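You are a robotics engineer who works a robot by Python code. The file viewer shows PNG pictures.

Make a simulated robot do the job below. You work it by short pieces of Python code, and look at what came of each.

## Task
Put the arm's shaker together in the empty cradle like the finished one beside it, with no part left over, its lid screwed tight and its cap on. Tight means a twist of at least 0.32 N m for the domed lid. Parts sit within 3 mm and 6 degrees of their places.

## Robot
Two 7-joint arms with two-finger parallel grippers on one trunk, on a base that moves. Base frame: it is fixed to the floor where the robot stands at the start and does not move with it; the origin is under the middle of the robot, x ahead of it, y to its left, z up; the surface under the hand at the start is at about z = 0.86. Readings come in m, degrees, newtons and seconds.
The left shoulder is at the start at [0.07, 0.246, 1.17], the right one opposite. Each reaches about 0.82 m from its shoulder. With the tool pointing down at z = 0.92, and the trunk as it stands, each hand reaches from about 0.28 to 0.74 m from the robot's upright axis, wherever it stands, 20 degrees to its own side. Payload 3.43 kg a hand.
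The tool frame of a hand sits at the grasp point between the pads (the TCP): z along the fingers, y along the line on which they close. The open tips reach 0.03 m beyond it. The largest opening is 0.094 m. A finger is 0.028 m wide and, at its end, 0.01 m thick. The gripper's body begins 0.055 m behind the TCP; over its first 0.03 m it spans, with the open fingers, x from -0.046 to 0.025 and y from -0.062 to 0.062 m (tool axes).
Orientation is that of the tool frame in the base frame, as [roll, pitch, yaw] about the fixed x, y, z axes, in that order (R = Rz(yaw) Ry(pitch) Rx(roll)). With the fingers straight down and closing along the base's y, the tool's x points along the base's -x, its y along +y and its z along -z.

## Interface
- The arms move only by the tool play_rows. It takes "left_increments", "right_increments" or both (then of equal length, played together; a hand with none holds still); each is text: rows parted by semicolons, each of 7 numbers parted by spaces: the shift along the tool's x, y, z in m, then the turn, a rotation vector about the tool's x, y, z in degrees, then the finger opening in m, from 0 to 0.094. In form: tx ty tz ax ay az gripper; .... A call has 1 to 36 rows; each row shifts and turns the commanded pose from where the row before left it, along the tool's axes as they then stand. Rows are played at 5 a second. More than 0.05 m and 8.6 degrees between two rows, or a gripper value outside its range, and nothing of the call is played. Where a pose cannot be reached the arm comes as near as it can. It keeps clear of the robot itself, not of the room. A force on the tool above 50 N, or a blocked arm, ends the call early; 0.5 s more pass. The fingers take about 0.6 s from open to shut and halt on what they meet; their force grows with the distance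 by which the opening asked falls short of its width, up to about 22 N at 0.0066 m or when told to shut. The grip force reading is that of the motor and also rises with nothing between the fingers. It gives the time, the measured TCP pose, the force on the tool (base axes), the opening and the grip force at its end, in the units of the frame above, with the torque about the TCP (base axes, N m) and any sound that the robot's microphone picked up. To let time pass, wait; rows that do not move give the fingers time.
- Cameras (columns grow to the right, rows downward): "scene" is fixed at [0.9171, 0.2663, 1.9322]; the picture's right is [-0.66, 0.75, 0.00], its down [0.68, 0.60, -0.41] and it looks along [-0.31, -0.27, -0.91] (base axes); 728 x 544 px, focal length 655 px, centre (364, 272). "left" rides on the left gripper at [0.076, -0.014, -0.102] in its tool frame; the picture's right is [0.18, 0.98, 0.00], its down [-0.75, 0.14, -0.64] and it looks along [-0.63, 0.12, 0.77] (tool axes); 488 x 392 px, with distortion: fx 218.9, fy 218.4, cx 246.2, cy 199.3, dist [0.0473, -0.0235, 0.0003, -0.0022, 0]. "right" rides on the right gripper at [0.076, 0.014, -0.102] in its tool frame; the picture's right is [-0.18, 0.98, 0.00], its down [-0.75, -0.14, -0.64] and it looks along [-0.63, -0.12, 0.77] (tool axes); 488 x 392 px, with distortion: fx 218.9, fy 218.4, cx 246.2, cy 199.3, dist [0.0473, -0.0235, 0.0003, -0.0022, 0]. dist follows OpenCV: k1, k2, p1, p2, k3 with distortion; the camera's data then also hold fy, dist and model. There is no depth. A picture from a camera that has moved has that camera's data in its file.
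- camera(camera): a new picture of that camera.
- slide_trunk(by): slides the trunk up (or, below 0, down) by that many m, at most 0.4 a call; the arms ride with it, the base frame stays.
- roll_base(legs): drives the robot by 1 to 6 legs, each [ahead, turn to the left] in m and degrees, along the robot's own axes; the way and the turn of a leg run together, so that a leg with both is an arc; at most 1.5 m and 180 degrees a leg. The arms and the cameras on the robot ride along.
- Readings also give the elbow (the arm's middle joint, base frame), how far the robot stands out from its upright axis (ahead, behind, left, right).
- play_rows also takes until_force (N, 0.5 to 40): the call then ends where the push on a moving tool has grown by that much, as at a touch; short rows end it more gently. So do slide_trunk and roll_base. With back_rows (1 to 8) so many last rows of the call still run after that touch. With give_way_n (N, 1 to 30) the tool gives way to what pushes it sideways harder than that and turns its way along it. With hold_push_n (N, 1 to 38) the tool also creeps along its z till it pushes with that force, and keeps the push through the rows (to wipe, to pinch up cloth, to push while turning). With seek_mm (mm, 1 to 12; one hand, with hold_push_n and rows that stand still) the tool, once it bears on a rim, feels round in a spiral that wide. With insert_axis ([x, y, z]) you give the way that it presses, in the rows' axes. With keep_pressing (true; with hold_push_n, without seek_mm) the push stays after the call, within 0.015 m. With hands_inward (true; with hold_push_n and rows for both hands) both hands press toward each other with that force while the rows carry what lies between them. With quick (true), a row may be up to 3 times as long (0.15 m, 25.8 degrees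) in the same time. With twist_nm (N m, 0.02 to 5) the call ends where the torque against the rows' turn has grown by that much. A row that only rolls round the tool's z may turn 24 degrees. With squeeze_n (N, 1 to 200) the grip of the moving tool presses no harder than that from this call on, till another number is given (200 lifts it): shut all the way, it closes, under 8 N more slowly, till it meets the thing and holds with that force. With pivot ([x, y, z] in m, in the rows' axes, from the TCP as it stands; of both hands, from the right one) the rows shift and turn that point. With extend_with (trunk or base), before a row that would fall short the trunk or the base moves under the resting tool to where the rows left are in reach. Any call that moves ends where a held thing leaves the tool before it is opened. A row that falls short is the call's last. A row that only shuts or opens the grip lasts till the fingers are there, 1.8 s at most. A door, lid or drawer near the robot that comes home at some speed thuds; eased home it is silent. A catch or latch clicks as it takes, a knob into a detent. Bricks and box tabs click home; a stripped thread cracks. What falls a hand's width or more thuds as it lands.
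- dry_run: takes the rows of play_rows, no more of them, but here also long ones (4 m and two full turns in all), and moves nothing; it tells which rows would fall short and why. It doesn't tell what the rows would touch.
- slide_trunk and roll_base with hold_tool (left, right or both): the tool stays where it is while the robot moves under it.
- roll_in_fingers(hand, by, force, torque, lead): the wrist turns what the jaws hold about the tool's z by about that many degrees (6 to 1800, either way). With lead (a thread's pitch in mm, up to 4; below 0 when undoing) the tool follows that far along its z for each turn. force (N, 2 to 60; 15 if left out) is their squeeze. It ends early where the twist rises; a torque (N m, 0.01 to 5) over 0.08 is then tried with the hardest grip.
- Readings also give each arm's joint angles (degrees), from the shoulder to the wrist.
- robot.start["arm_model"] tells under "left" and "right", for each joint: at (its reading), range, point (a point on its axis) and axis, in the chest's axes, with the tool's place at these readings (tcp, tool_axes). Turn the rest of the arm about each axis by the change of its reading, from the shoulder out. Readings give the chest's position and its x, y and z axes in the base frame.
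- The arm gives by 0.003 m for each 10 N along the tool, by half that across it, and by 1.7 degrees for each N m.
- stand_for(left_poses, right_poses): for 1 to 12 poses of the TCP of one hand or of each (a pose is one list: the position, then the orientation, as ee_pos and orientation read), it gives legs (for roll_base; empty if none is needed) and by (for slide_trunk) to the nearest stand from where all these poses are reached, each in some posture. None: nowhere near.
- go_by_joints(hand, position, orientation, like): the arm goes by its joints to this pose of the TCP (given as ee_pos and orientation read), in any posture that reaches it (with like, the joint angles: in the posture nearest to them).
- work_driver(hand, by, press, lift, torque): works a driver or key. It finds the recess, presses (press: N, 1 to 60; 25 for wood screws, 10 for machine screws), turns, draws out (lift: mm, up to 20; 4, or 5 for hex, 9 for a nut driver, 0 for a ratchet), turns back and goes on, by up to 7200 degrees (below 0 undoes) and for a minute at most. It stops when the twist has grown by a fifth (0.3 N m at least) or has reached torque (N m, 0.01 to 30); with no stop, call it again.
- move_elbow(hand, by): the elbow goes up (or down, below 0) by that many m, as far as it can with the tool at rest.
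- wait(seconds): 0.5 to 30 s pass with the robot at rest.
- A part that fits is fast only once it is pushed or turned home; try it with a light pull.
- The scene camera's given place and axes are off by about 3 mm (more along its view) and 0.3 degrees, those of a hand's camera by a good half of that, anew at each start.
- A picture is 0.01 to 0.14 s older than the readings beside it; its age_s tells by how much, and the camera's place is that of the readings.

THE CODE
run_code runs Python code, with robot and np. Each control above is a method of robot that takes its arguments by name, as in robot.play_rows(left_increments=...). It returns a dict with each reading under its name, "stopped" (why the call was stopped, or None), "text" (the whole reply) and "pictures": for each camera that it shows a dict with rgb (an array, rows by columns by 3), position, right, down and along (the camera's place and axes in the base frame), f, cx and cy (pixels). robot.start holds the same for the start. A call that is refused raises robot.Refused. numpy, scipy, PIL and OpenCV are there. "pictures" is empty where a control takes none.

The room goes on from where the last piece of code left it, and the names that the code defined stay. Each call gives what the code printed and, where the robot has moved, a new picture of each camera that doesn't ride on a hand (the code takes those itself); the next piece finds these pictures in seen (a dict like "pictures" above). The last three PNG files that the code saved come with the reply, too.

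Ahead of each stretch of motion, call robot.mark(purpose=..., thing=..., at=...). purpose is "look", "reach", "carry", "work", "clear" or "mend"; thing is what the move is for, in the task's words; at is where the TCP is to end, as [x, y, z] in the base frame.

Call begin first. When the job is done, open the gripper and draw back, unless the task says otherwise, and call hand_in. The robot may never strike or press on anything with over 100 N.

Request:
begin()

```text
The code runs in /workdir/runs/start0.
time_s: 0.0
left_ee_pos: [0.4967, 0.2148, 1.254]
left_orientation: [180.0, 0.0, 180.0]
left_force: [-0.1, 0.2, -0.4]
left_moment: [0.03, -0.01, -0.04]
left_opening: 0.0939
left_grasp_force: 0.1
left_joint angles: [161.5, 19.8, 27.2, 82.6, 9.0, -107.9, 57.1]
left_elbow: [0.1834, 0.3329, 1.4253]
right_ee_pos: [0.5331, -0.2458, 1.2554]
right_orientation: [-180.0, 0.0, 180.0]
right_force: [0.3, 0.0, 0.9]
right_moment: [-0.02, 0.02, -0.01]
right_opening: 0.094
right_grasp_force: 0.1
right_joint angles: [156.4, 17.2, 22.7, 72.4, 11.8, -110.4, 50.9]
right_elbow: [0.2067, -0.3222, 1.4189]
trunk travel left (down, up): [-0.75, 0.09]
robot x, y, heading: [-0.0008, -0.0033, 0.2]
stands out: [0.593, 0.272, 0.406, 0.392]
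chest position: [0.0003, -0.0001, 1.1688]
chest axes: [[1.0, 0.0, -0.0001], [0.0, 1.0, 0.0], [0.0001, 0.0, 1.0]]
at 0 s; pictures: scene
```

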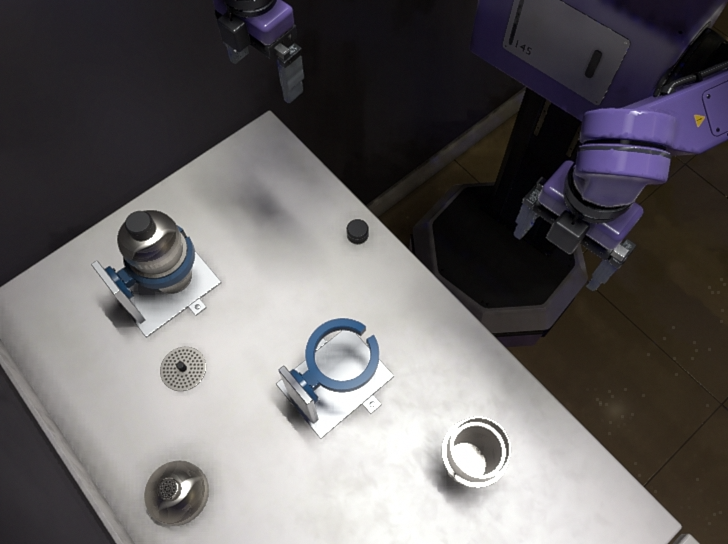

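```python
from PIL import Image
import cv2, json
print(robot.start.keys())
print(robot.start['arm_model'])
P={}
for c in ['scene','left','right']:
    r=robot.camera(camera=c)
    p=r['pictures'][c]; P[c]=p
    print(c,{k:v for k,v in p.items() if k!='rgb'})
    im=Image.fromarray(p['rgb'])
    s=2
    im.resize((im.width*s,im.height*s),Image.LANCZOS).save(f'{c}0.png')
```

```text
dict_keys(['stopped', 'text', 'time_s', 'left_ee_pos', 'left_orientation', 'left_force', 'left_moment', 'left_opening', 'left_grasp_force', 'left_joint angles', 'left_elbow', 'right_ee_pos', 'right_orientation', 'right_force', 'right_moment', 'right_opening', 'right_grasp_force', 'right_joint angles', 'right_elbow', 'trunk travel left (down, up)', 'robot x, y, heading', 'stands out', 'chest position', 'chest axes', 'pictures', 'arm_model'])
{'left': {'at': [161.52, 19.79, 27.22, 82.64, 8.96, -107.87, 57.05], 'range': [[-66.0, 170.0], [-23.0, 147.0], [-147.0, 147.0], [2.0, 144.0], [-164.0, 164.0], [-164.0, 164.0], [-172.0, 172.0]], 'point': [[0.0698, 0.1771, 0.0001], [0.0698, 0.2463, 0.0001], [0.0957, 0.2757, 0.0776], [0.1826, 0.3316, 0.2545], [0.2868, 0.3021, 0.2791], [0.4969, 0.2149, 0.2747], [0.4969, 0.2149, 0.2197]], 'axis': [[0.0, -1.0, 0.0], [-0.9485, 0.0, 0.3169], [-0.2982, -0.3386, -0.8924], [0.3384, 0.8368, -0.4305], [-0.9234, 0.3834, 0.0195], [-0.7268, -0.4712, 0.4997], [-0.0006, 0.0, 1.0]], 'slides': [False, False, False, False, False, False, False], 'tcp': [0.497, 0.2149, 0.0847], 'tool_axes': [[-1.0, -0.0004, -0.0006], [-0.0004, 1.0, 0.0], [0.0006, 0.0, -1.0]]}, 'right': {'at': [156.36, 17.25, 22.7, 72.4, 11.8, -110.38, 50.93], 'range': [[-66.0, 170.0], [-23.0, 147.0], [-147.0, 147.0], [2.0, 144.0], [-164.0, 164.0], [-164.0, 164.0], [-172.0, 172.0]], 'point': [[0.0698, -0.1771, 0.0001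], [0.0698, -0.2463, 0.0001], [0.1031, -0.272, 0.0761], [0.2071, -0.3212, 0.2456], [0.3132, -0.3049, 0.2739], [0.5327, -0.2454, 0.2767], [0.5328, -0.2454, 0.2217]], 'axis': [[0.0, -1.0, 0.0], [0.9161, 0.0, -0.4009], [0.3828, -0.2965, 0.8749], [-0.2439, 0.8811, 0.4053], [0.9651, 0.2616, 0.0119], [0.6725, -0.5462, -0.4994], [0.0011, -0.0001, -1.0]], 'slides': [False, False, False, False, False, False, False], 'tcp': [0.5329, -0.2454, 0.0867], 'tool_axes': [[-1.0, 0.0006, -0.0011], [0.0006, 1.0, -0.0001], [0.0011, -0.0001, -1.0]]}}
scene {'position': array([0.9171, 0.2663, 1.9322]), 'right': array([-0.6595,  0.7517,  0.    ]), 'down': array([ 0.684 ,  0.6002, -0.4146]), 'along': array([-0.3116, -0.2734, -0.91  ]), 'f': 655.3, 'cx': 364.0, 'cy': 272.0, 'age_s': 0.123}
left {'position': array([0.421 , 0.1999, 1.3575]), 'right': array([-1.839e-01,  9.829e-01,  6.000e-04]), 'down': array([0.7543, 0.1406, 0.6413]), 'along': array([ 0.6302,  0.1183, -0.7673]), 'f': 218.9, 'cx': 246.2, 'cy': 199.3, 'fy': 218.4, 'dist': array([ 0.0473, -0.0235,  0.0003, -0.0022,  0.    ]), 'model': 'radial', 'age_s': 0.135}
right {'position': array([ 0.4561, -0.2313,  1.3597]), 'right': array([ 0.1853,  0.9827, -0.0016]), 'down': array([ 0.7535, -0.141 ,  0.6421]), 'along': array([ 0.6308, -0.1201, -0.7666]), 'f': 218.9, 'cx': 246.2, 'cy': 199.3, 'fy': 218.4, 'dist': array([ 0.0473, -0.0235,  0.0003, -0.0022,  0.    ]), 'model': 'radial', 'age_s': 0.102}
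at 0 s; pictures: scene0.png, left0.png, right0.png
```

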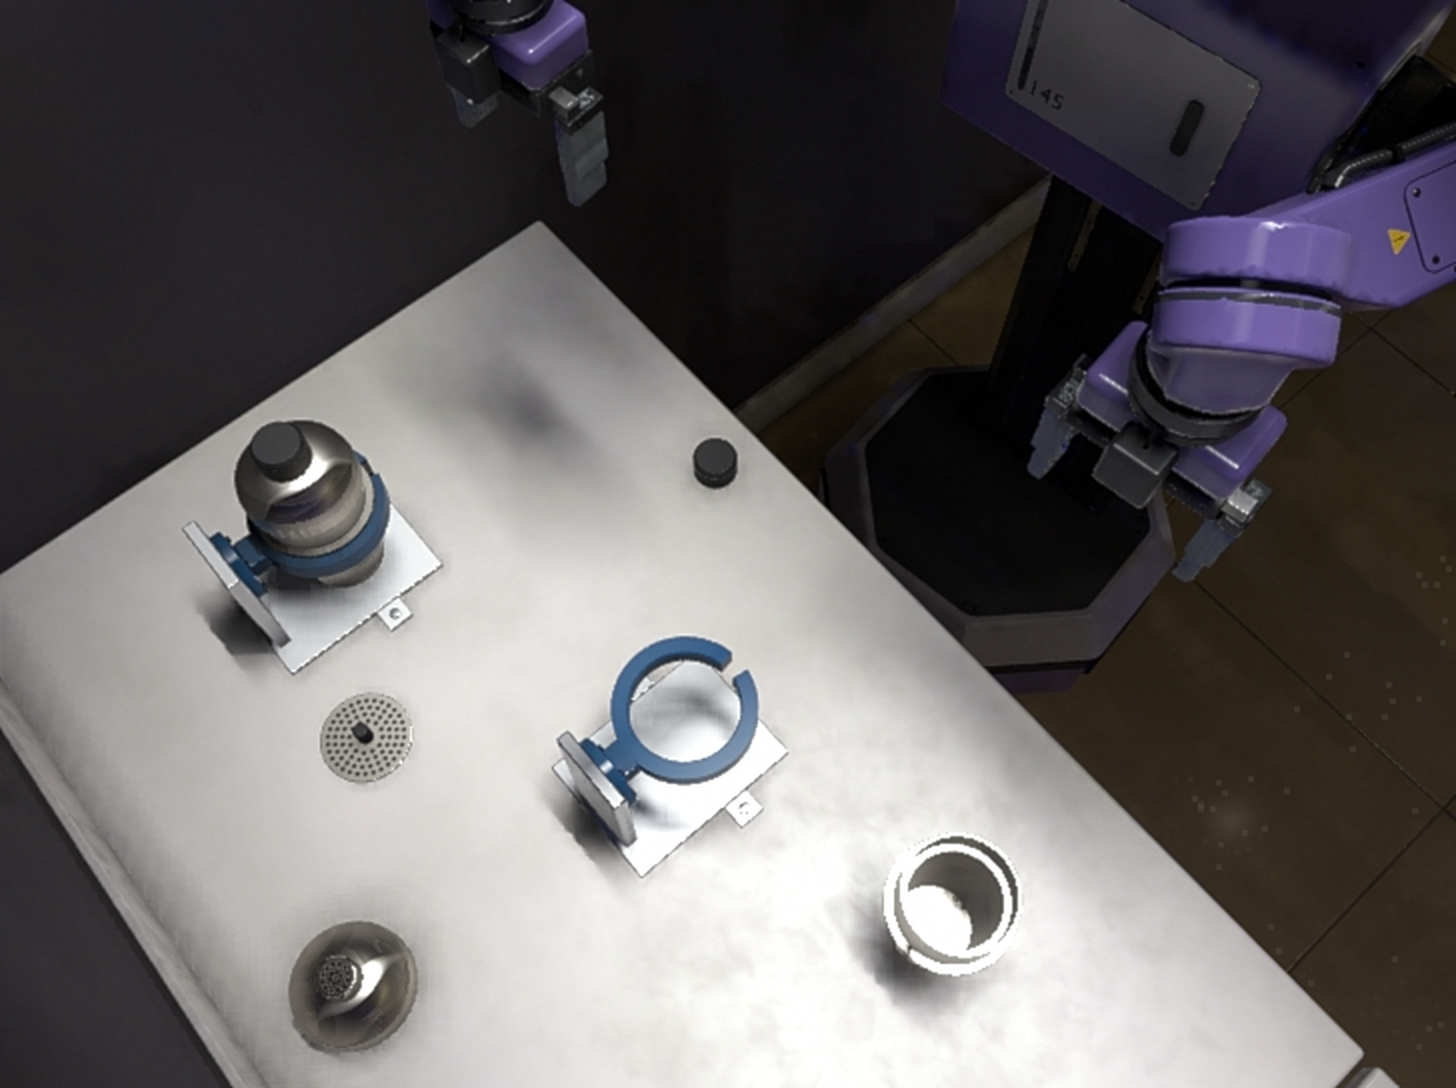

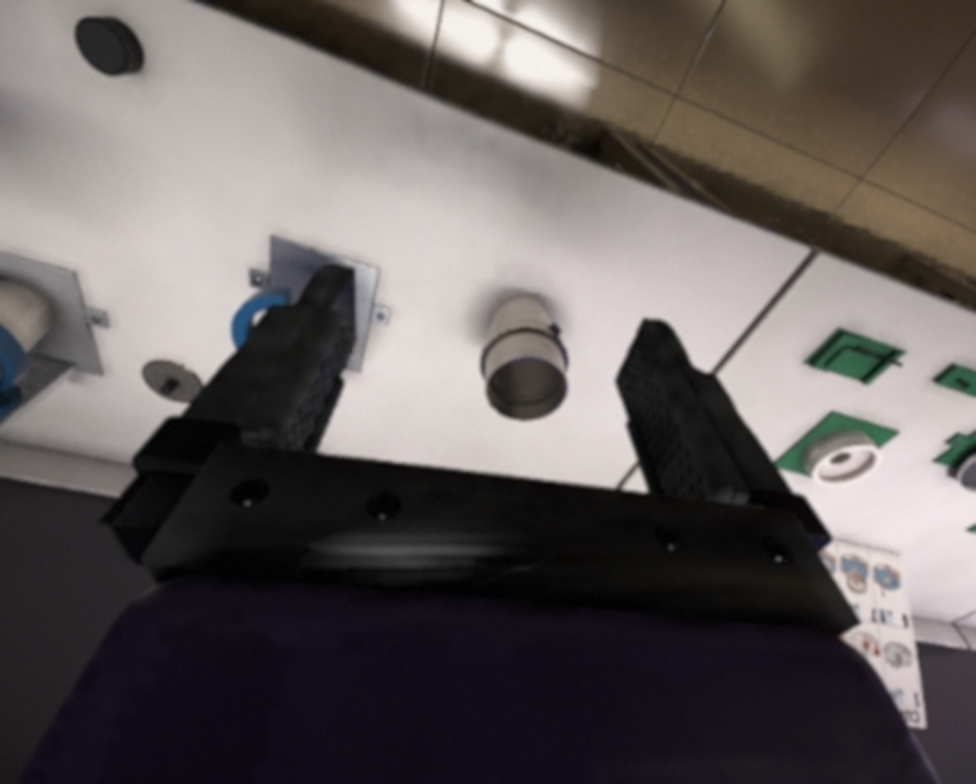

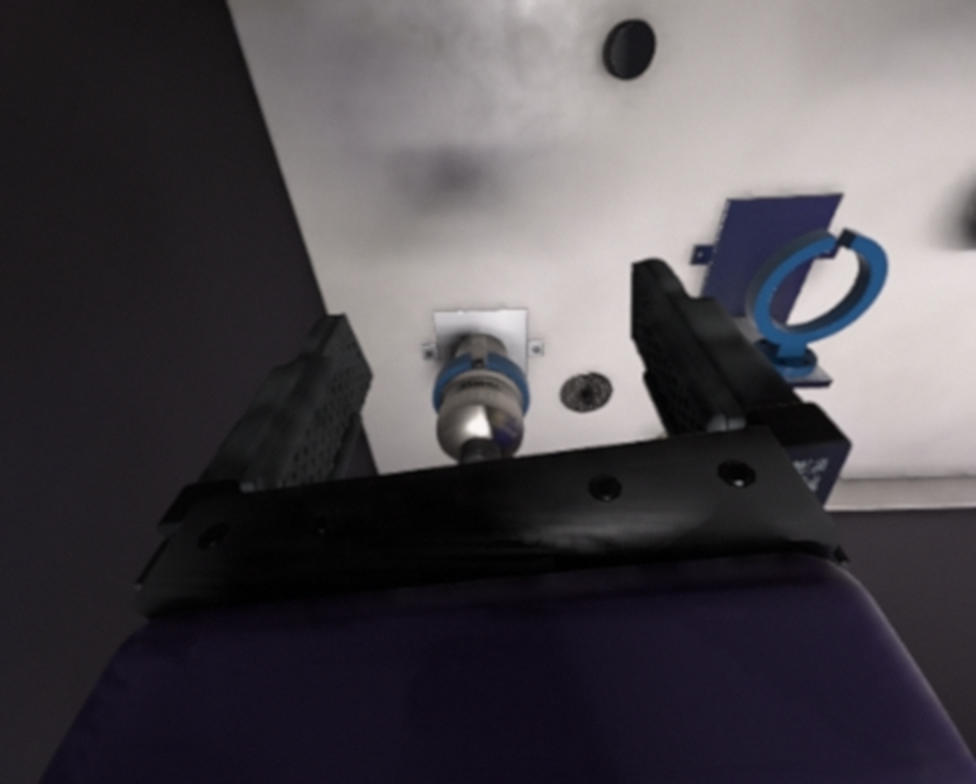

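```python
def crop(p,box,s,name,gamma=1.0):
    rgb=p['rgb'] if isinstance(p,dict) else p
    im=Image.fromarray(rgb).crop(box)
    im=im.resize((int(im.width*s),int(im.height*s)),Image.BICUBIC)
    if gamma!=1:
        a=(255*(np.asarray(im)/255.)**gamma).astype(np.uint8); im=Image.fromarray(a)
    if name: im.save(name)
    return im
def stack(name,fr,n=6):
    pass
def avg(c,n=6):
    ps=[robot.camera(camera=c)['pictures'][c] for i in range(n)]
    p=dict(ps[-1]); p['rgb']=np.mean([q['rgb'].astype(float) for q in ps],0).round().astype(np.uint8)
    return p
S0=avg('scene'); L0=avg('left'); R0=avg('right')
crop(S0,(80,190,240,350),6,'a.png',0.8)
crop(S0,(265,300,405,445),7,'b.png')
crop(S0,(425,400,525,500),9,'c.png',1.3)
```

```text
at 0 s; pictures: a.png, b.png, c.png
```

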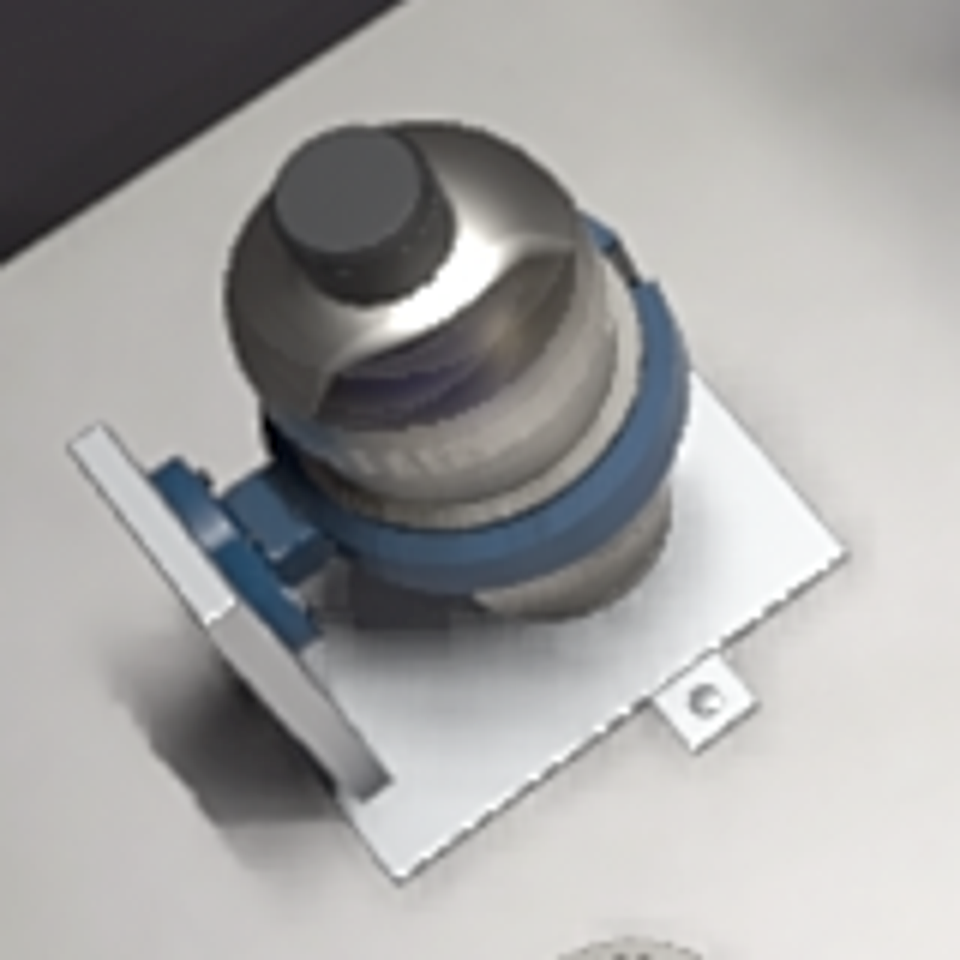

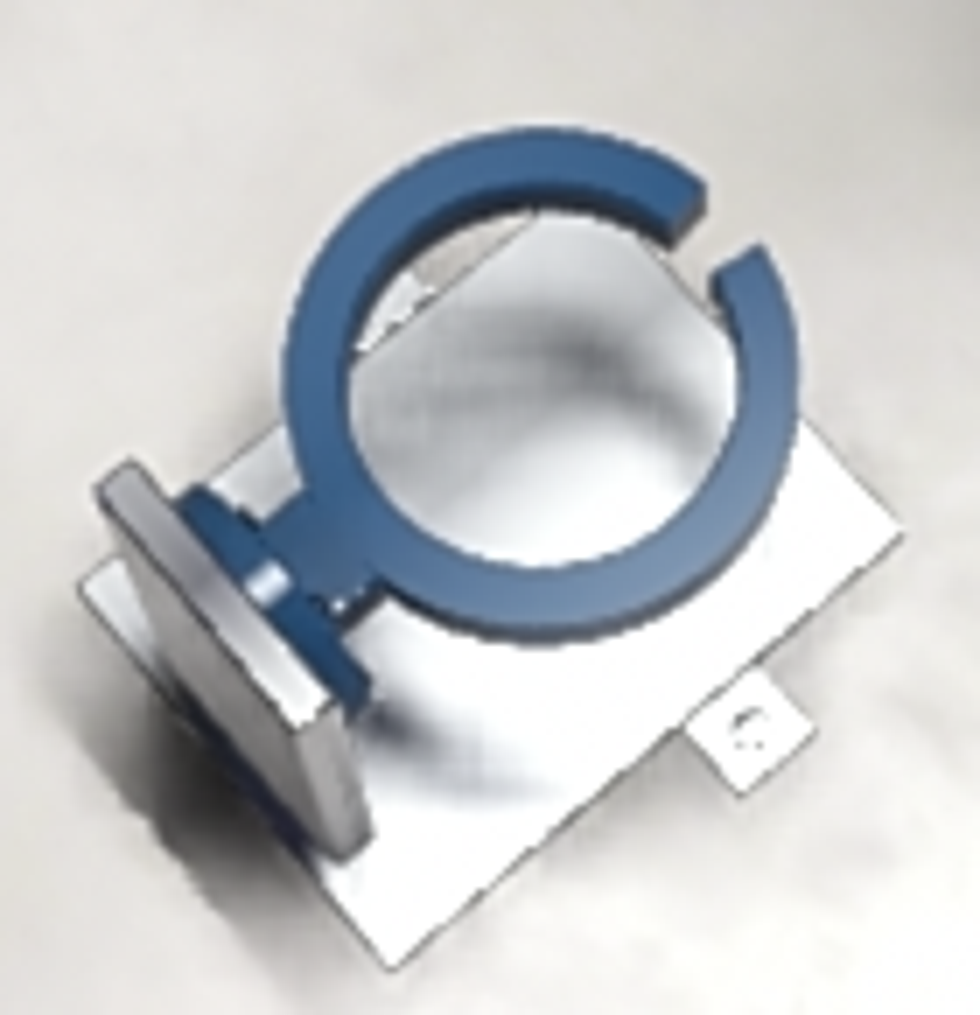

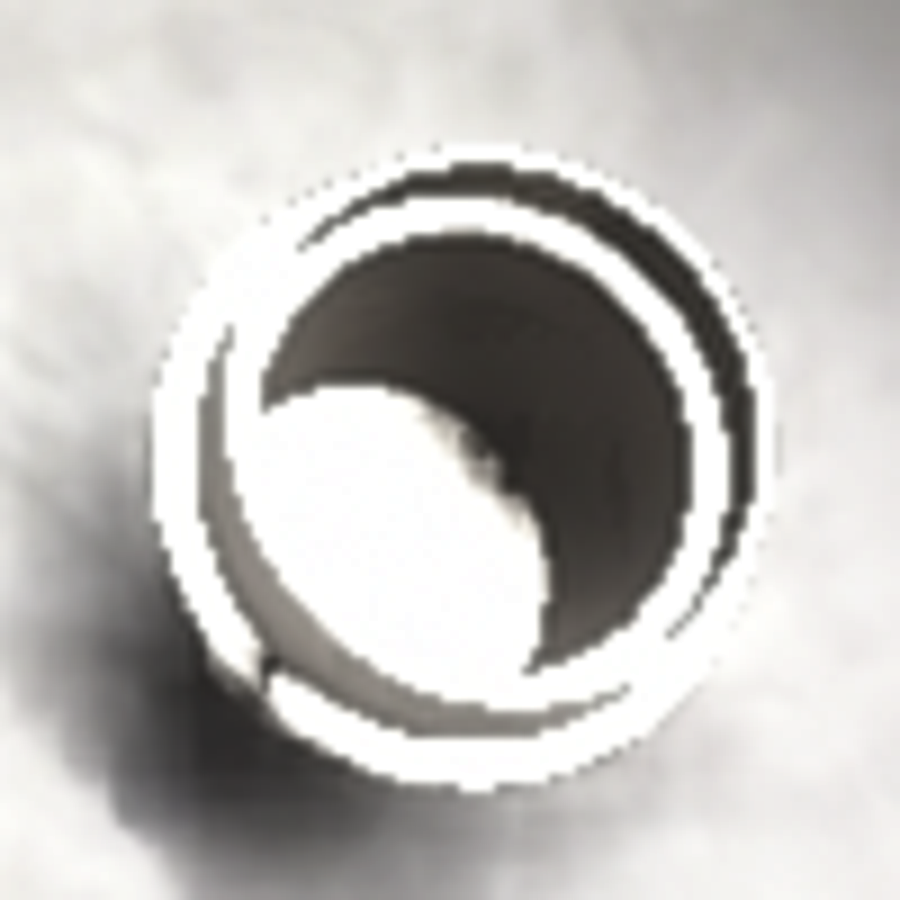

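```python
a=crop(S0,(135,450,220,535),6,None,0.8); b=crop(S0,(145,330,225,410),6,None); c=crop(S0,(335,210,380,255),10,None,0.6)
W=Image.new('RGB',(1500,520)); W.paste(a,(0,0));W.paste(b,(520,0));W.paste(c,(1020,0)); W.save('a.png')
crop(L0,(225,135,300,220),11,'b.png',0.8)
a=crop(R0,(200,145,280,240),8,None,0.7); b=crop(R0,(340,85,455,200),7,None,0.7)
W=Image.new('RGB',(1460,810)); W.paste(a,(0,0));W.paste(b,(650,0)); W.save('c.png')
```

```text
at 0 s; pictures: a.png, b.png, c.png
```

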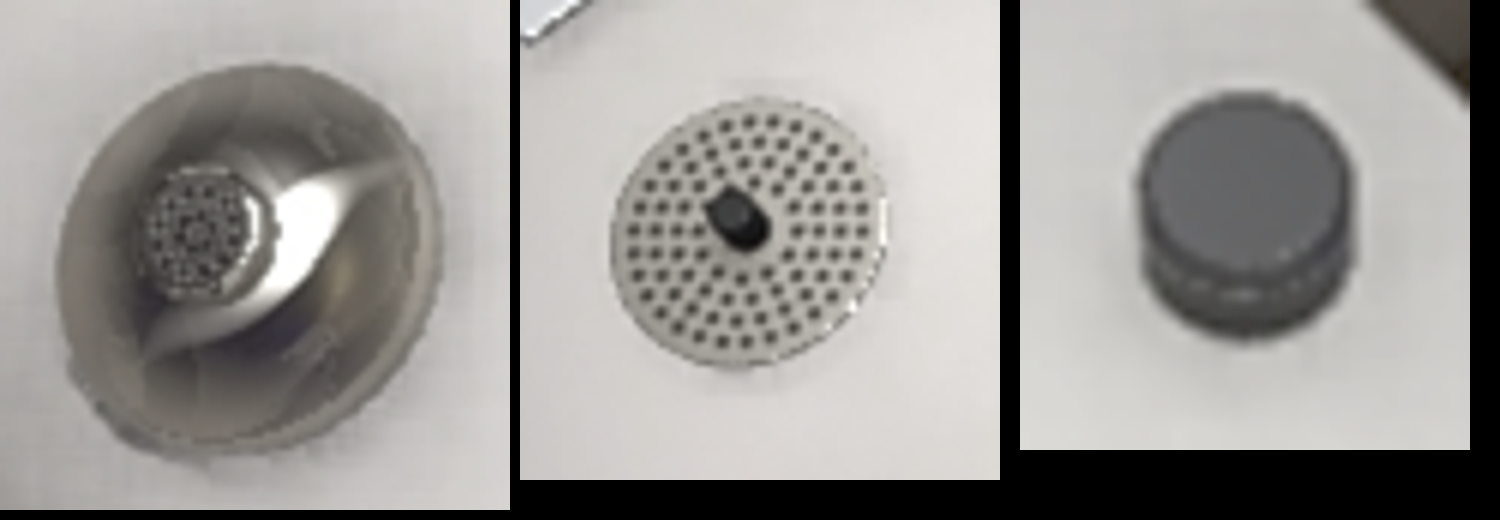

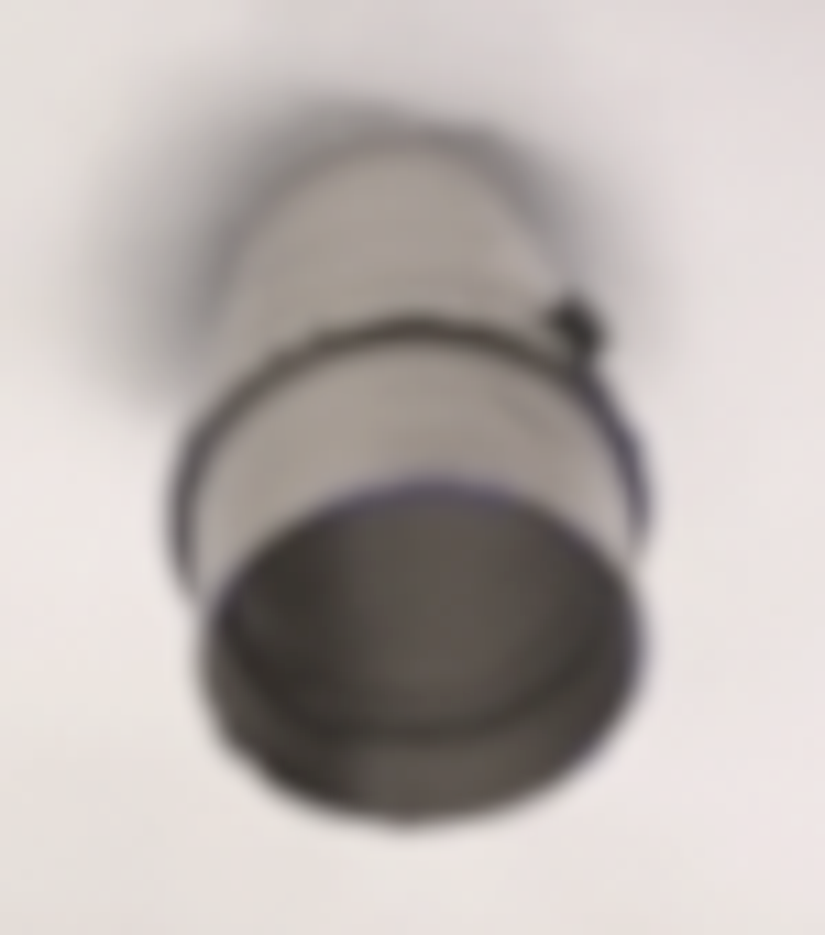

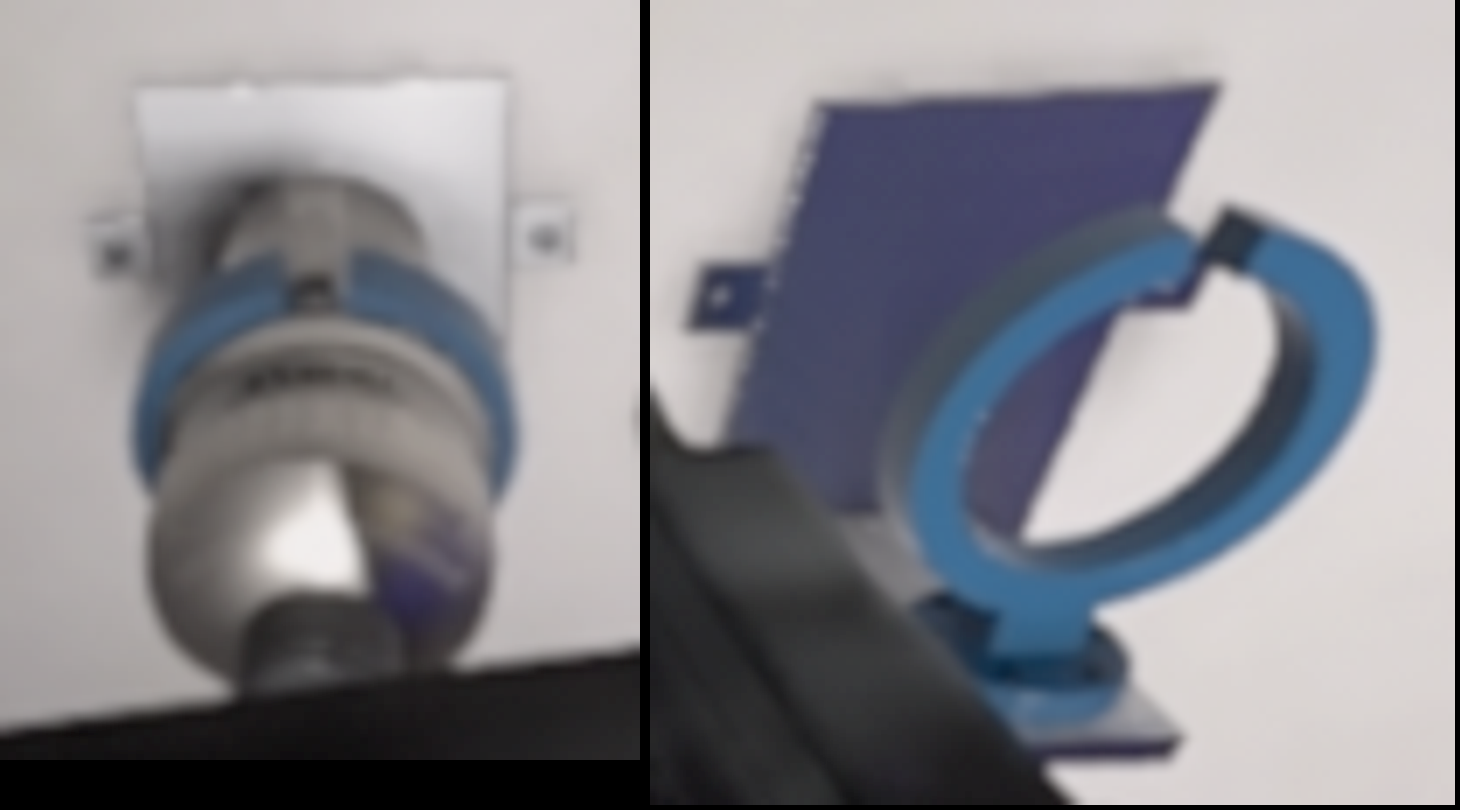

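```python
from scipy.spatial.transform import Rotation as Rot
from scipy.optimize import least_squares
np.set_printoptions(precision=4,suppress=True,linewidth=150)
def Kd(p):
    K=np.array([[p['f'],0,p['cx']],[0,p.get('fy',p['f']),p['cy']],[0,0,1.]])
    return K,np.array(p.get('dist',np.zeros(5)),float)
def Rc(p):
    M=np.array([p['right'],p['down'],p['along']],float)
    u,s,vt=np.linalg.svd(M); return u@vt
def proj(p,X):
    X=np.atleast_2d(np.array(X,float)); K,d=Kd(p)
    Y=(X-p['position'])@Rc(p).T
    uv,_=cv2.projectPoints(Y,np.zeros(3),np.zeros(3),K,d)
    return uv.reshape(-1,2)
def ray(p,uv):
    K,d=Kd(p); uv=np.atleast_2d(np.array(uv,float))
    n=cv2.undistortPoints(uv.reshape(-1,1,2),K,d).reshape(-1,2)
    v=np.c_[n,np.ones(len(n))]@Rc(p); return v/np.linalg.norm(v,axis=1)[:,None]
def onz(p,uv,z):
    v=ray(p,uv); t=(z-p['position'][2])/v[:,2]
    return np.squeeze(p['position']+v*t[:,None])
def tri(obs):
    A=np.zeros((3,3));b=np.zeros(3)
    for p,uv in obs:
        v=ray(p,uv)[0]; M=np.eye(3)-np.outer(v,v); A+=M;b+=M@p['position']
    X=np.linalg.solve(A,b)
    return X,[np.round(proj(p,X)[0]-uv,1) for p,uv in obs]
# crop coords -> pixel coords (pixel centres at integer)
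def cp(box,s,x,y): return (box[0]+x/s-0.5, box[1]+y/s-0.5)
bS=(265,300);bR=(340,85)
# cradle plate corner near robot, left (+y)
print('plate corner',tri([(S0,cp(bS,7,905,530)),(R0,cp(bR,7,1222-650,82)),(L0,(378/2-.5,268/2-.5))]))
print('plate corner2',tri([(S0,cp(bS,7,550,200)),(R0,cp(bR,7,815-650,103)),(L0,(272/2-.5,236/2-.5))]))
print('tab',tri([(S0,cp(bS,7,750,728)),(L0,(382/2-.5,315/2-.5))]))
print('slot A outer top',tri([(S0,cp(bS,7,706,187)),(R0,cp(bR,7,1195-650,238))]))
print('slot B outer top',tri([(S0,cp(bS,7,762,243)),(R0,cp(bR,7,1265-650,222))]))
print('slot B inner top',tri([(S0,cp(bS,7,715,275)),(R0,cp(bR,7,1247-650,268))]))
print('strainer',tri([(S0,cp((145,330),6,748-520,232)),(R0,(586/2-.5,392/2-.5)),(L0,(171/2-.5,381/2-.5))]))
print('cap top',tri([(S0,cp((335,210),10,1248-1020,185)),(R0,(634/2-.5,50/2-.5)),(L0,(103/2-.5,45/2-.5))]))
print('cup top',tri([(S0,cp((425,400),9,478,468)),(L0,cp((225,135),11,422,655))]))
print('ref plate',tri([(S0,cp((80,190),6,848,550)),(R0,cp((200,145),8,508,78))]))
print('ref tab',tri([(S0,cp((80,190),6,705,700)),(R0,cp((200,145),8,545,238)),(L0,(97/2-.5,318/2-.5))]))
```

```text
plate corner (array([0.6581, 0.1066, 0.8566]), [array([ 0.3, -0.5]), array([-0.6,  0.2]), array([0.4, 0.3])])
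plate corner2 (array([ 0.6467, -0.0126,  0.8493]), [array([ 3. , -0.9]), array([-2.2,  2. ]), array([0.5, 0.6])])
tab (array([0.7199, 0.1108, 0.8563]), [array([0.3, 0.3]), array([-0.3, -0. ])])
slot A outer top (array([0.6537, 0.0392, 0.9647]), [array([ 0.5, -0.1]), array([-0.5,  0.4])])
slot B outer top (array([0.6544, 0.0569, 0.962 ]), [array([ 0.8, -0.1]), array([-0.7,  0.6])])
slot B inner top (array([0.6664, 0.0548, 0.963 ]), [array([ 1.4, -0.2]), array([-1.2,  1.1])])
strainer (array([ 0.8839, -0.1734,  0.854 ]), [array([-0.4, -1.6]), array([-0.2,  0.3]), array([1.5, 0.1])])
cap top (array([ 0.4944, -0.1182,  0.876 ]), [array([ 1.1, -0.8]), array([-1.,  1.]), array([1., 1.])])
cup top (array([0.6983, 0.2868, 0.9948]), [array([0.7, 0.4]), array([-0.5, -0. ])])
ref plate (array([ 0.7314, -0.2397,  0.8538]), [array([-0.3, -0.1]), array([ 0.2, -0.2])])
ref tab (array([ 0.7921, -0.2358,  0.8569]), [array([-0.4, -0.7]), array([ 0. , -0.2]), array([0.7, 0.3])])
at 0 s; pictures: none, as the robot has not moved
```

```python
from scipy.ndimage import map_coordinates, gaussian_filter
from PIL import ImageDraw
def circ(c,r,a0=0,a1=360,n=72):
    a=np.radians(np.linspace(a0,a1,n))
    return np.c_[c[0]+r*np.cos(a),c[1]+r*np.sin(a),np.full(n,c[2])]
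def over(p,box,s,curves,name=None,gamma=1.0,pts=()):
    im=crop(p,box,s,None,gamma); d=ImageDraw.Draw(im)
    cols=['red','lime','yellow','cyan','magenta','orange','white']
    for i,C in enumerate(curves):
        uv=(proj(p,C)+0.5-box[:2])*s
        if len(uv)==1:
            x,y=uv[0]; d.line([(x-6,y),(x+6,y)],fill=cols[i%7]); d.line([(x,y-6),(x,y+6)],fill=cols[i%7])
        else: d.line([tuple(q) for q in uv],fill=cols[i%7],width=1)
    for q in pts:
        x,y=(np.array(q)+.5-box[:2])*s; d.ellipse([x-2,y-2,x+2,y+2],outline='red')
    if name: im.save(name)
    return im
def side(ims,name):
    W=Image.new('RGB',(sum(i.width for i in ims),max(i.height for i in ims))); x=0
    for i in ims: W.paste(i,(x,0)); x+=i.width
    W.save(name)
def fitcirc(obs,x0,fix=None):
    # obs: list of (p, pts); x=(cx,cy,z,r)
    x0=np.array(x0,float); free=[i for i in range(4) if not fix or i not in fix]
    def f(y):
        x=x0.copy(); x[free]=y; out=[]
        for p,pts in obs:
            X=np.atleast_2d(onz(p,pts,x[2])); out+=list((np.hypot(X[:,0]-x[0],X[:,1]-x[1])-x[3])*1000)
        return out
    s=least_squares(f,x0[free],loss='soft_l1',f_scale=0.5,x_scale=0.01); x=x0.copy(); x[free]=s.x
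    return x,np.std(s.fun)
ringO_S=[cp(bS,7,*q) for q in [(545,126),(450,142),(370,195),(310,275),(283,380),(298,465),(650,150),(700,182),(785,295),(800,375),(785,460),(735,550),(650,610),(545,628),(450,612)]]
ringI_S=[cp(bS,7,*q) for q in [(545,186),(470,200),(400,250),(357,320),(347,390),(375,480),(450,548),(545,570),(640,545),(710,475),(737,385),(728,310),(640,207)]]
for z in [0.96,0.965,0.97]:
    print(fitcirc([(S0,ringO_S)],[0.7,0.05,z,0.05],[2]),fitcirc([(S0,ringI_S)],[0.7,0.05,z,0.04],[2]))
ringO_R=[cp(bR,7,x-650,y) for x,y in [(1165,232),(1080,275),(990,345),(935,420),(912,490),(925,555),(970,597),(1130,595),(1220,550),(1300,485),(1355,415),(1378,340),(1362,275),(1310,235)]]
ringI_R=[cp(bR,7,x-650,y) for x,y in [(1150,283),(1070,325),(1000,390),(965,460),(965,520),(1000,562),(1060,570),(1140,550),(1230,490),(1295,415),(1316,345),(1295,290)]]
xo=fitcirc([(S0,ringO_S),(R0,ringO_R)],[0.7,0.05,0.96,0.05]);xi=fitcirc([(S0,ringI_S),(R0,ringI_R)],[0.7,0.05,0.96,0.04]);print(xo,xi)
print(fitcirc([(R0,ringO_R)],xo[0],[2]),fitcirc([(R0,ringI_R)],xi[0],[2]))
bC=(425,400);bL=(225,135)
rimS=[cp(bC,9,*q) for q in [(478,148),(620,185),(730,290),(776,440),(750,590),(660,715),(480,790),(350,762),(205,640),(152,470),(190,320),(290,205)]]
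rimL=[cp(bL,11,*q) for q in [(440,480),(540,497),(620,560),(648,650),(610,745),(520,805),(415,828),(310,805),(230,745),(198,660),(235,565),(330,500)]]
print(fitcirc([(S0,rimS),(L0,rimL)],[0.7,0.28,0.99,0.04]))
for z in [0.98,0.99,1.0]:
    print(fitcirc([(S0,rimS)],[0.7,0.28,z,0.04],[2]),fitcirc([(L0,rimL)],[0.7,0.28,z,0.04],[2]))
side([over(S0,(265,300,405,445),5,[circ(xo[0],xo[0][3]),circ(xi[0],xi[0][3])]),over(R0,(340,85,455,200),6,[circ(xo[0],xo[0][3]),circ(xi[0],xi[0][3])])],'a.png')
```

```text
(array([0.7096, 0.039 , 0.96  , 0.0572]), np.float64(0.5987032232535413)) (array([0.7097, 0.0394, 0.96  , 0.0437]), np.float64(0.44122598920816014))
(array([0.7107, 0.0402, 0.965 , 0.0569]), np.float64(0.5956126205936189)) (array([0.7107, 0.0406, 0.965 , 0.0434]), np.float64(0.4389442033136411))
(array([0.7118, 0.0413, 0.97  , 0.0566]), np.float64(0.5925221139205031)) (array([0.7118, 0.0417, 0.97  , 0.0432]), np.float64(0.4366626166313608))
(array([0.7095, 0.0406, 0.9634, 0.0571]), np.float64(1.0454652393292172)) (array([0.7096, 0.0401, 0.9616, 0.0436]), np.float64(1.2537152203101236))
(array([0.7085, 0.0413, 0.9634, 0.0571]), np.float64(0.703064080849544)) (array([0.7086, 0.0412, 0.9616, 0.0437]), np.float64(1.4074027906173856))
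(array([0.6989, 0.2842, 0.9973, 0.0463]), np.float64(3.5492473609834967))
(array([0.6956, 0.284 , 0.98  , 0.0495]), np.float64(1.4852814126024092)) (array([0.7114, 0.2923, 0.98  , 0.0448]), np.float64(0.3343351366278439))
(array([0.6979, 0.2838, 0.99  , 0.049 ]), np.float64(1.4695496560721872)) (array([0.7037, 0.2898, 0.99  , 0.0436]), np.float64(0.3254663941928143))
(array([0.7002, 0.2836, 1.    , 0.0485]), np.float64(1.4538173654218038)) (array([0.696 , 0.2874, 1.    , 0.0424]), np.float64(0.31659860006039275))
at 0 s; pictures: a.png
```

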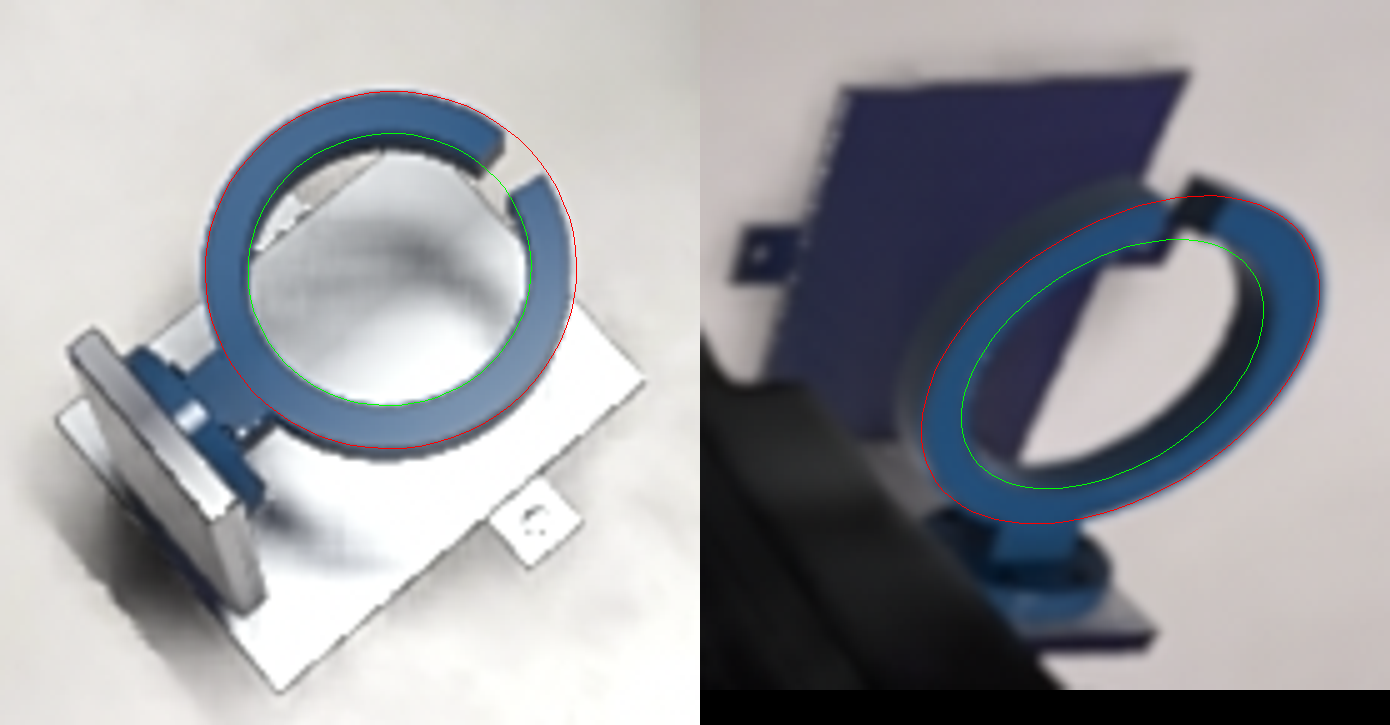

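```python
def ortho(p,z,xr,yr,res,gamma=1.0):
    xs=np.arange(xr[1],xr[0],-res); ys=np.arange(yr[1],yr[0],-res)
    X,Y=np.meshgrid(xs,ys,indexing='ij')
    Pn=np.c_[X.ravel(),Y.ravel(),np.full(X.size,z)]
    uv=proj(p,Pn).astype(np.float32)
    Yc=(Pn-p['position'])@Rc(p).T
    bad=(Yc[:,2]<=0)|(np.hypot(Yc[:,0],Yc[:,1])>1.55*Yc[:,2]); uv[bad]=-10
    im=cv2.remap(p['rgb'],uv[:,0].reshape(X.shape),uv[:,1].reshape(X.shape),cv2.INTER_CUBIC)
    if gamma!=1: im=(255*(im/255.)**gamma).astype(np.uint8)
    return Image.fromarray(im)
def grid(im,xr,yr,res,step=0.1):
    d=ImageDraw.Draw(im)
    for x in np.arange(np.ceil(xr[0]/step)*step,xr[1],step):
        r=(xr[1]-x)/res; d.line([(0,r),(im.width,r)],fill=(255,0,0)); d.text((2,r+1),f'{x:.3f}',fill='yellow')
    for y in np.arange(np.ceil(yr[0]/step)*step,yr[1],step):
        c=(yr[1]-y)/res; d.line([(c,0),(c,im.height)],fill=(255,0,0)); d.text((c+2,2),f'{y:.3f}',fill='yellow')
    return im
xr=(0.2,1.25);yr=(-0.7,1.1)
for n,p in zip('abc',[S0,L0,R0]): grid(ortho(p,0.853,xr,yr,0.0013),xr,yr,0.0013).save(n+'.png')
```

```text
at 0 s; pictures: a.png, b.png, c.png
```

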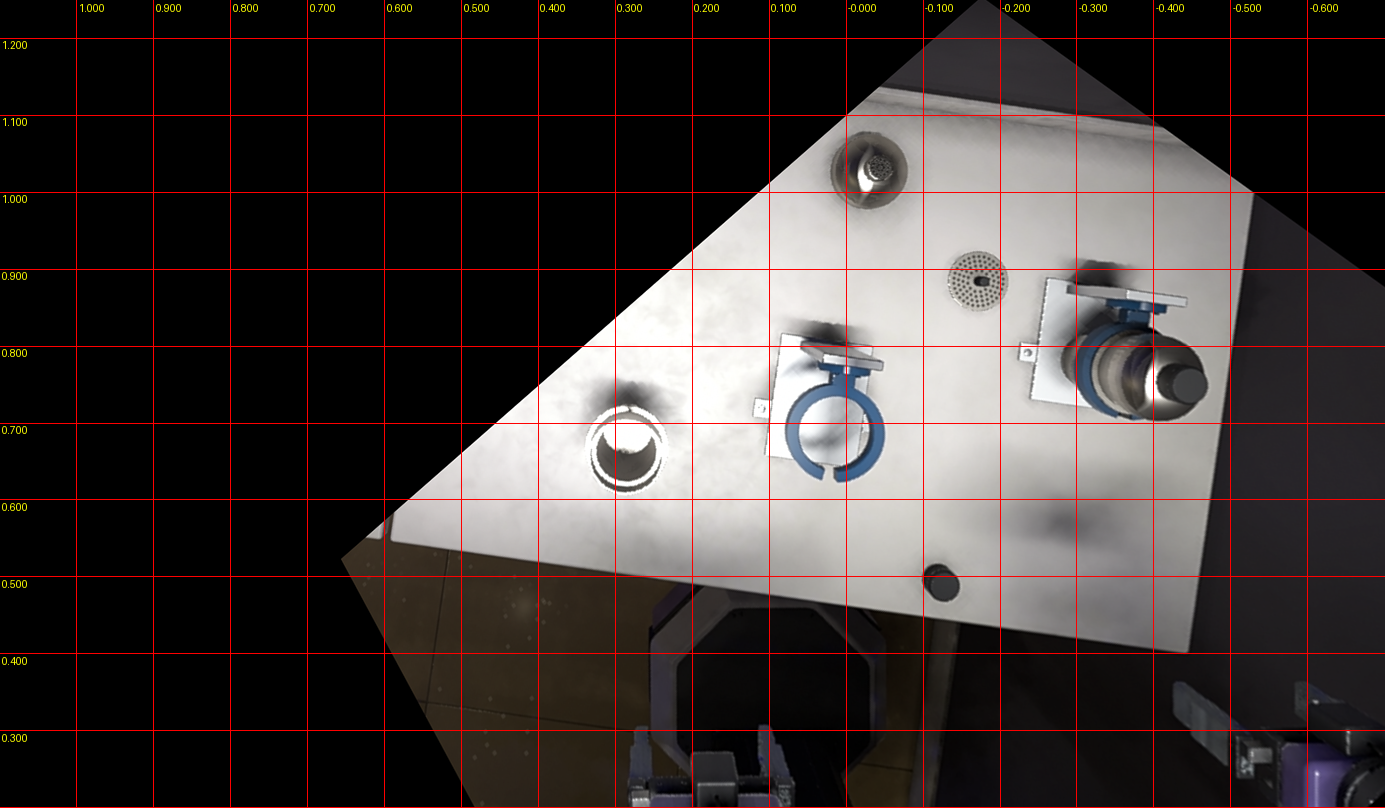

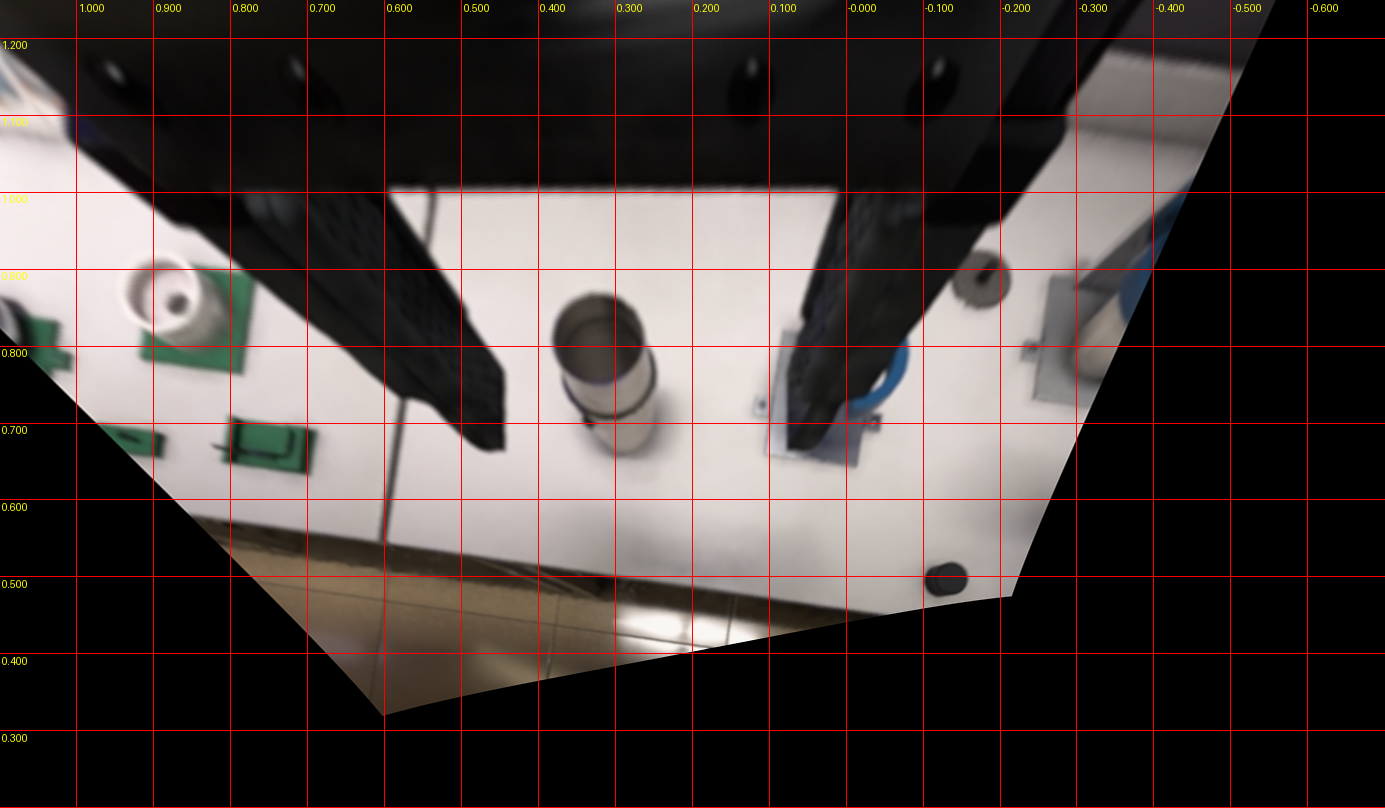

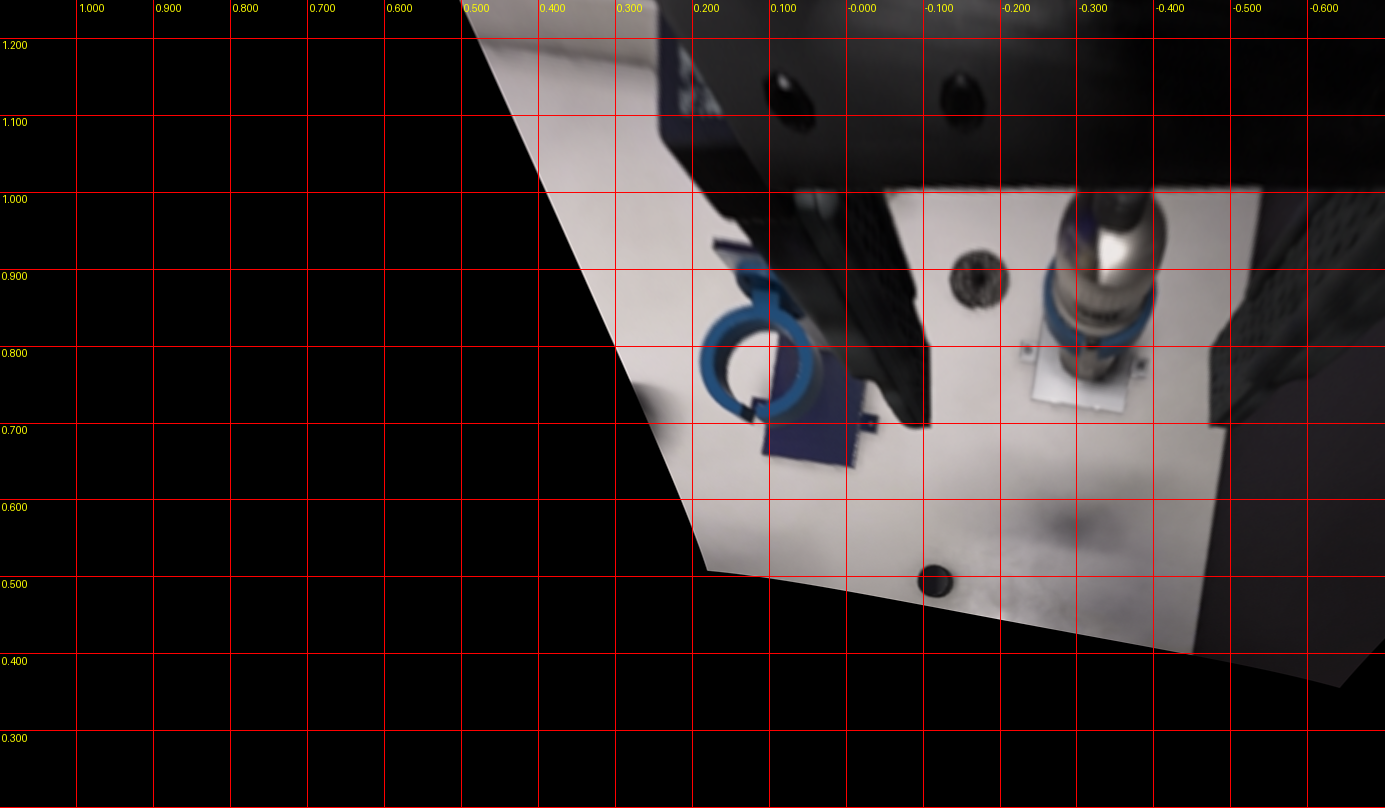

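```python
crop(L0,(80,0,488,170),3.6,'a.png',0.5)
crop(S0,(340,60,728,400),3.5,'b.png',0.45)
print('wall foot',onz(S0,[(380,212),(440,172),(520,113)],0.0))
print('base top',onz(S0,[(413,235),(430,290),(485,337),(545,330),(585,275)],0.2))
for kw in [dict(left_poses=[[1.03,-0.025,0.89,180,0,180]]),dict(right_poses=[[1.03,-0.025,0.89,180,0,180]]),
   dict(left_poses=[[0.7,0.285,0.99,180,0,180],[0.71,0.04,1.15,180,0,180]],right_poses=[[1.03,-0.025,0.89,180,0,180],[0.884,-0.173,0.89,180,0,180],[0.71,0.04,1.1,180,0,180],[0.494,-0.118,0.89,180,0,180]])]:
    r=robot.stand_for(**kw); print(r)
```

```text
wall foot [[ 0.0522 -0.4206  0.    ]
 [-0.2068 -0.3677  0.    ]
 [-0.5978 -0.3069  0.    ]]
base top [[ 0.1364 -0.2243  0.2   ]
 [ 0.2417 -0.0744  0.2   ]
 [ 0.2513  0.1295  0.2   ]
 [ 0.1244  0.2431  0.2   ]
 [-0.0914  0.2337  0.2   ]]
{'stopped': None, 'text': 'legs: [[0.0, -9.5], [0.4562, 0.0], [0.0, -5.5]]\nby: 0.0', 'legs': [[0.0, -9.5], [0.4562, 0.0], [0.0, -5.5]], 'by': 0.0, 'pictures': {}}
{'stopped': None, 'text': 'legs: [[0.0, 9.5], [0.4562, 0.0], [0.0, 5.5]]\nby: 0.0', 'legs': [[0.0, 9.5], [0.4562, 0.0], [0.0, 5.5]], 'by': 0.0, 'pictures': {}}
{'stopped': None, 'text': 'legs: None\nby: None', 'legs': None, 'by': None, 'pictures': {}}
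at 0 s; pictures: scene, a.png, b.png
```

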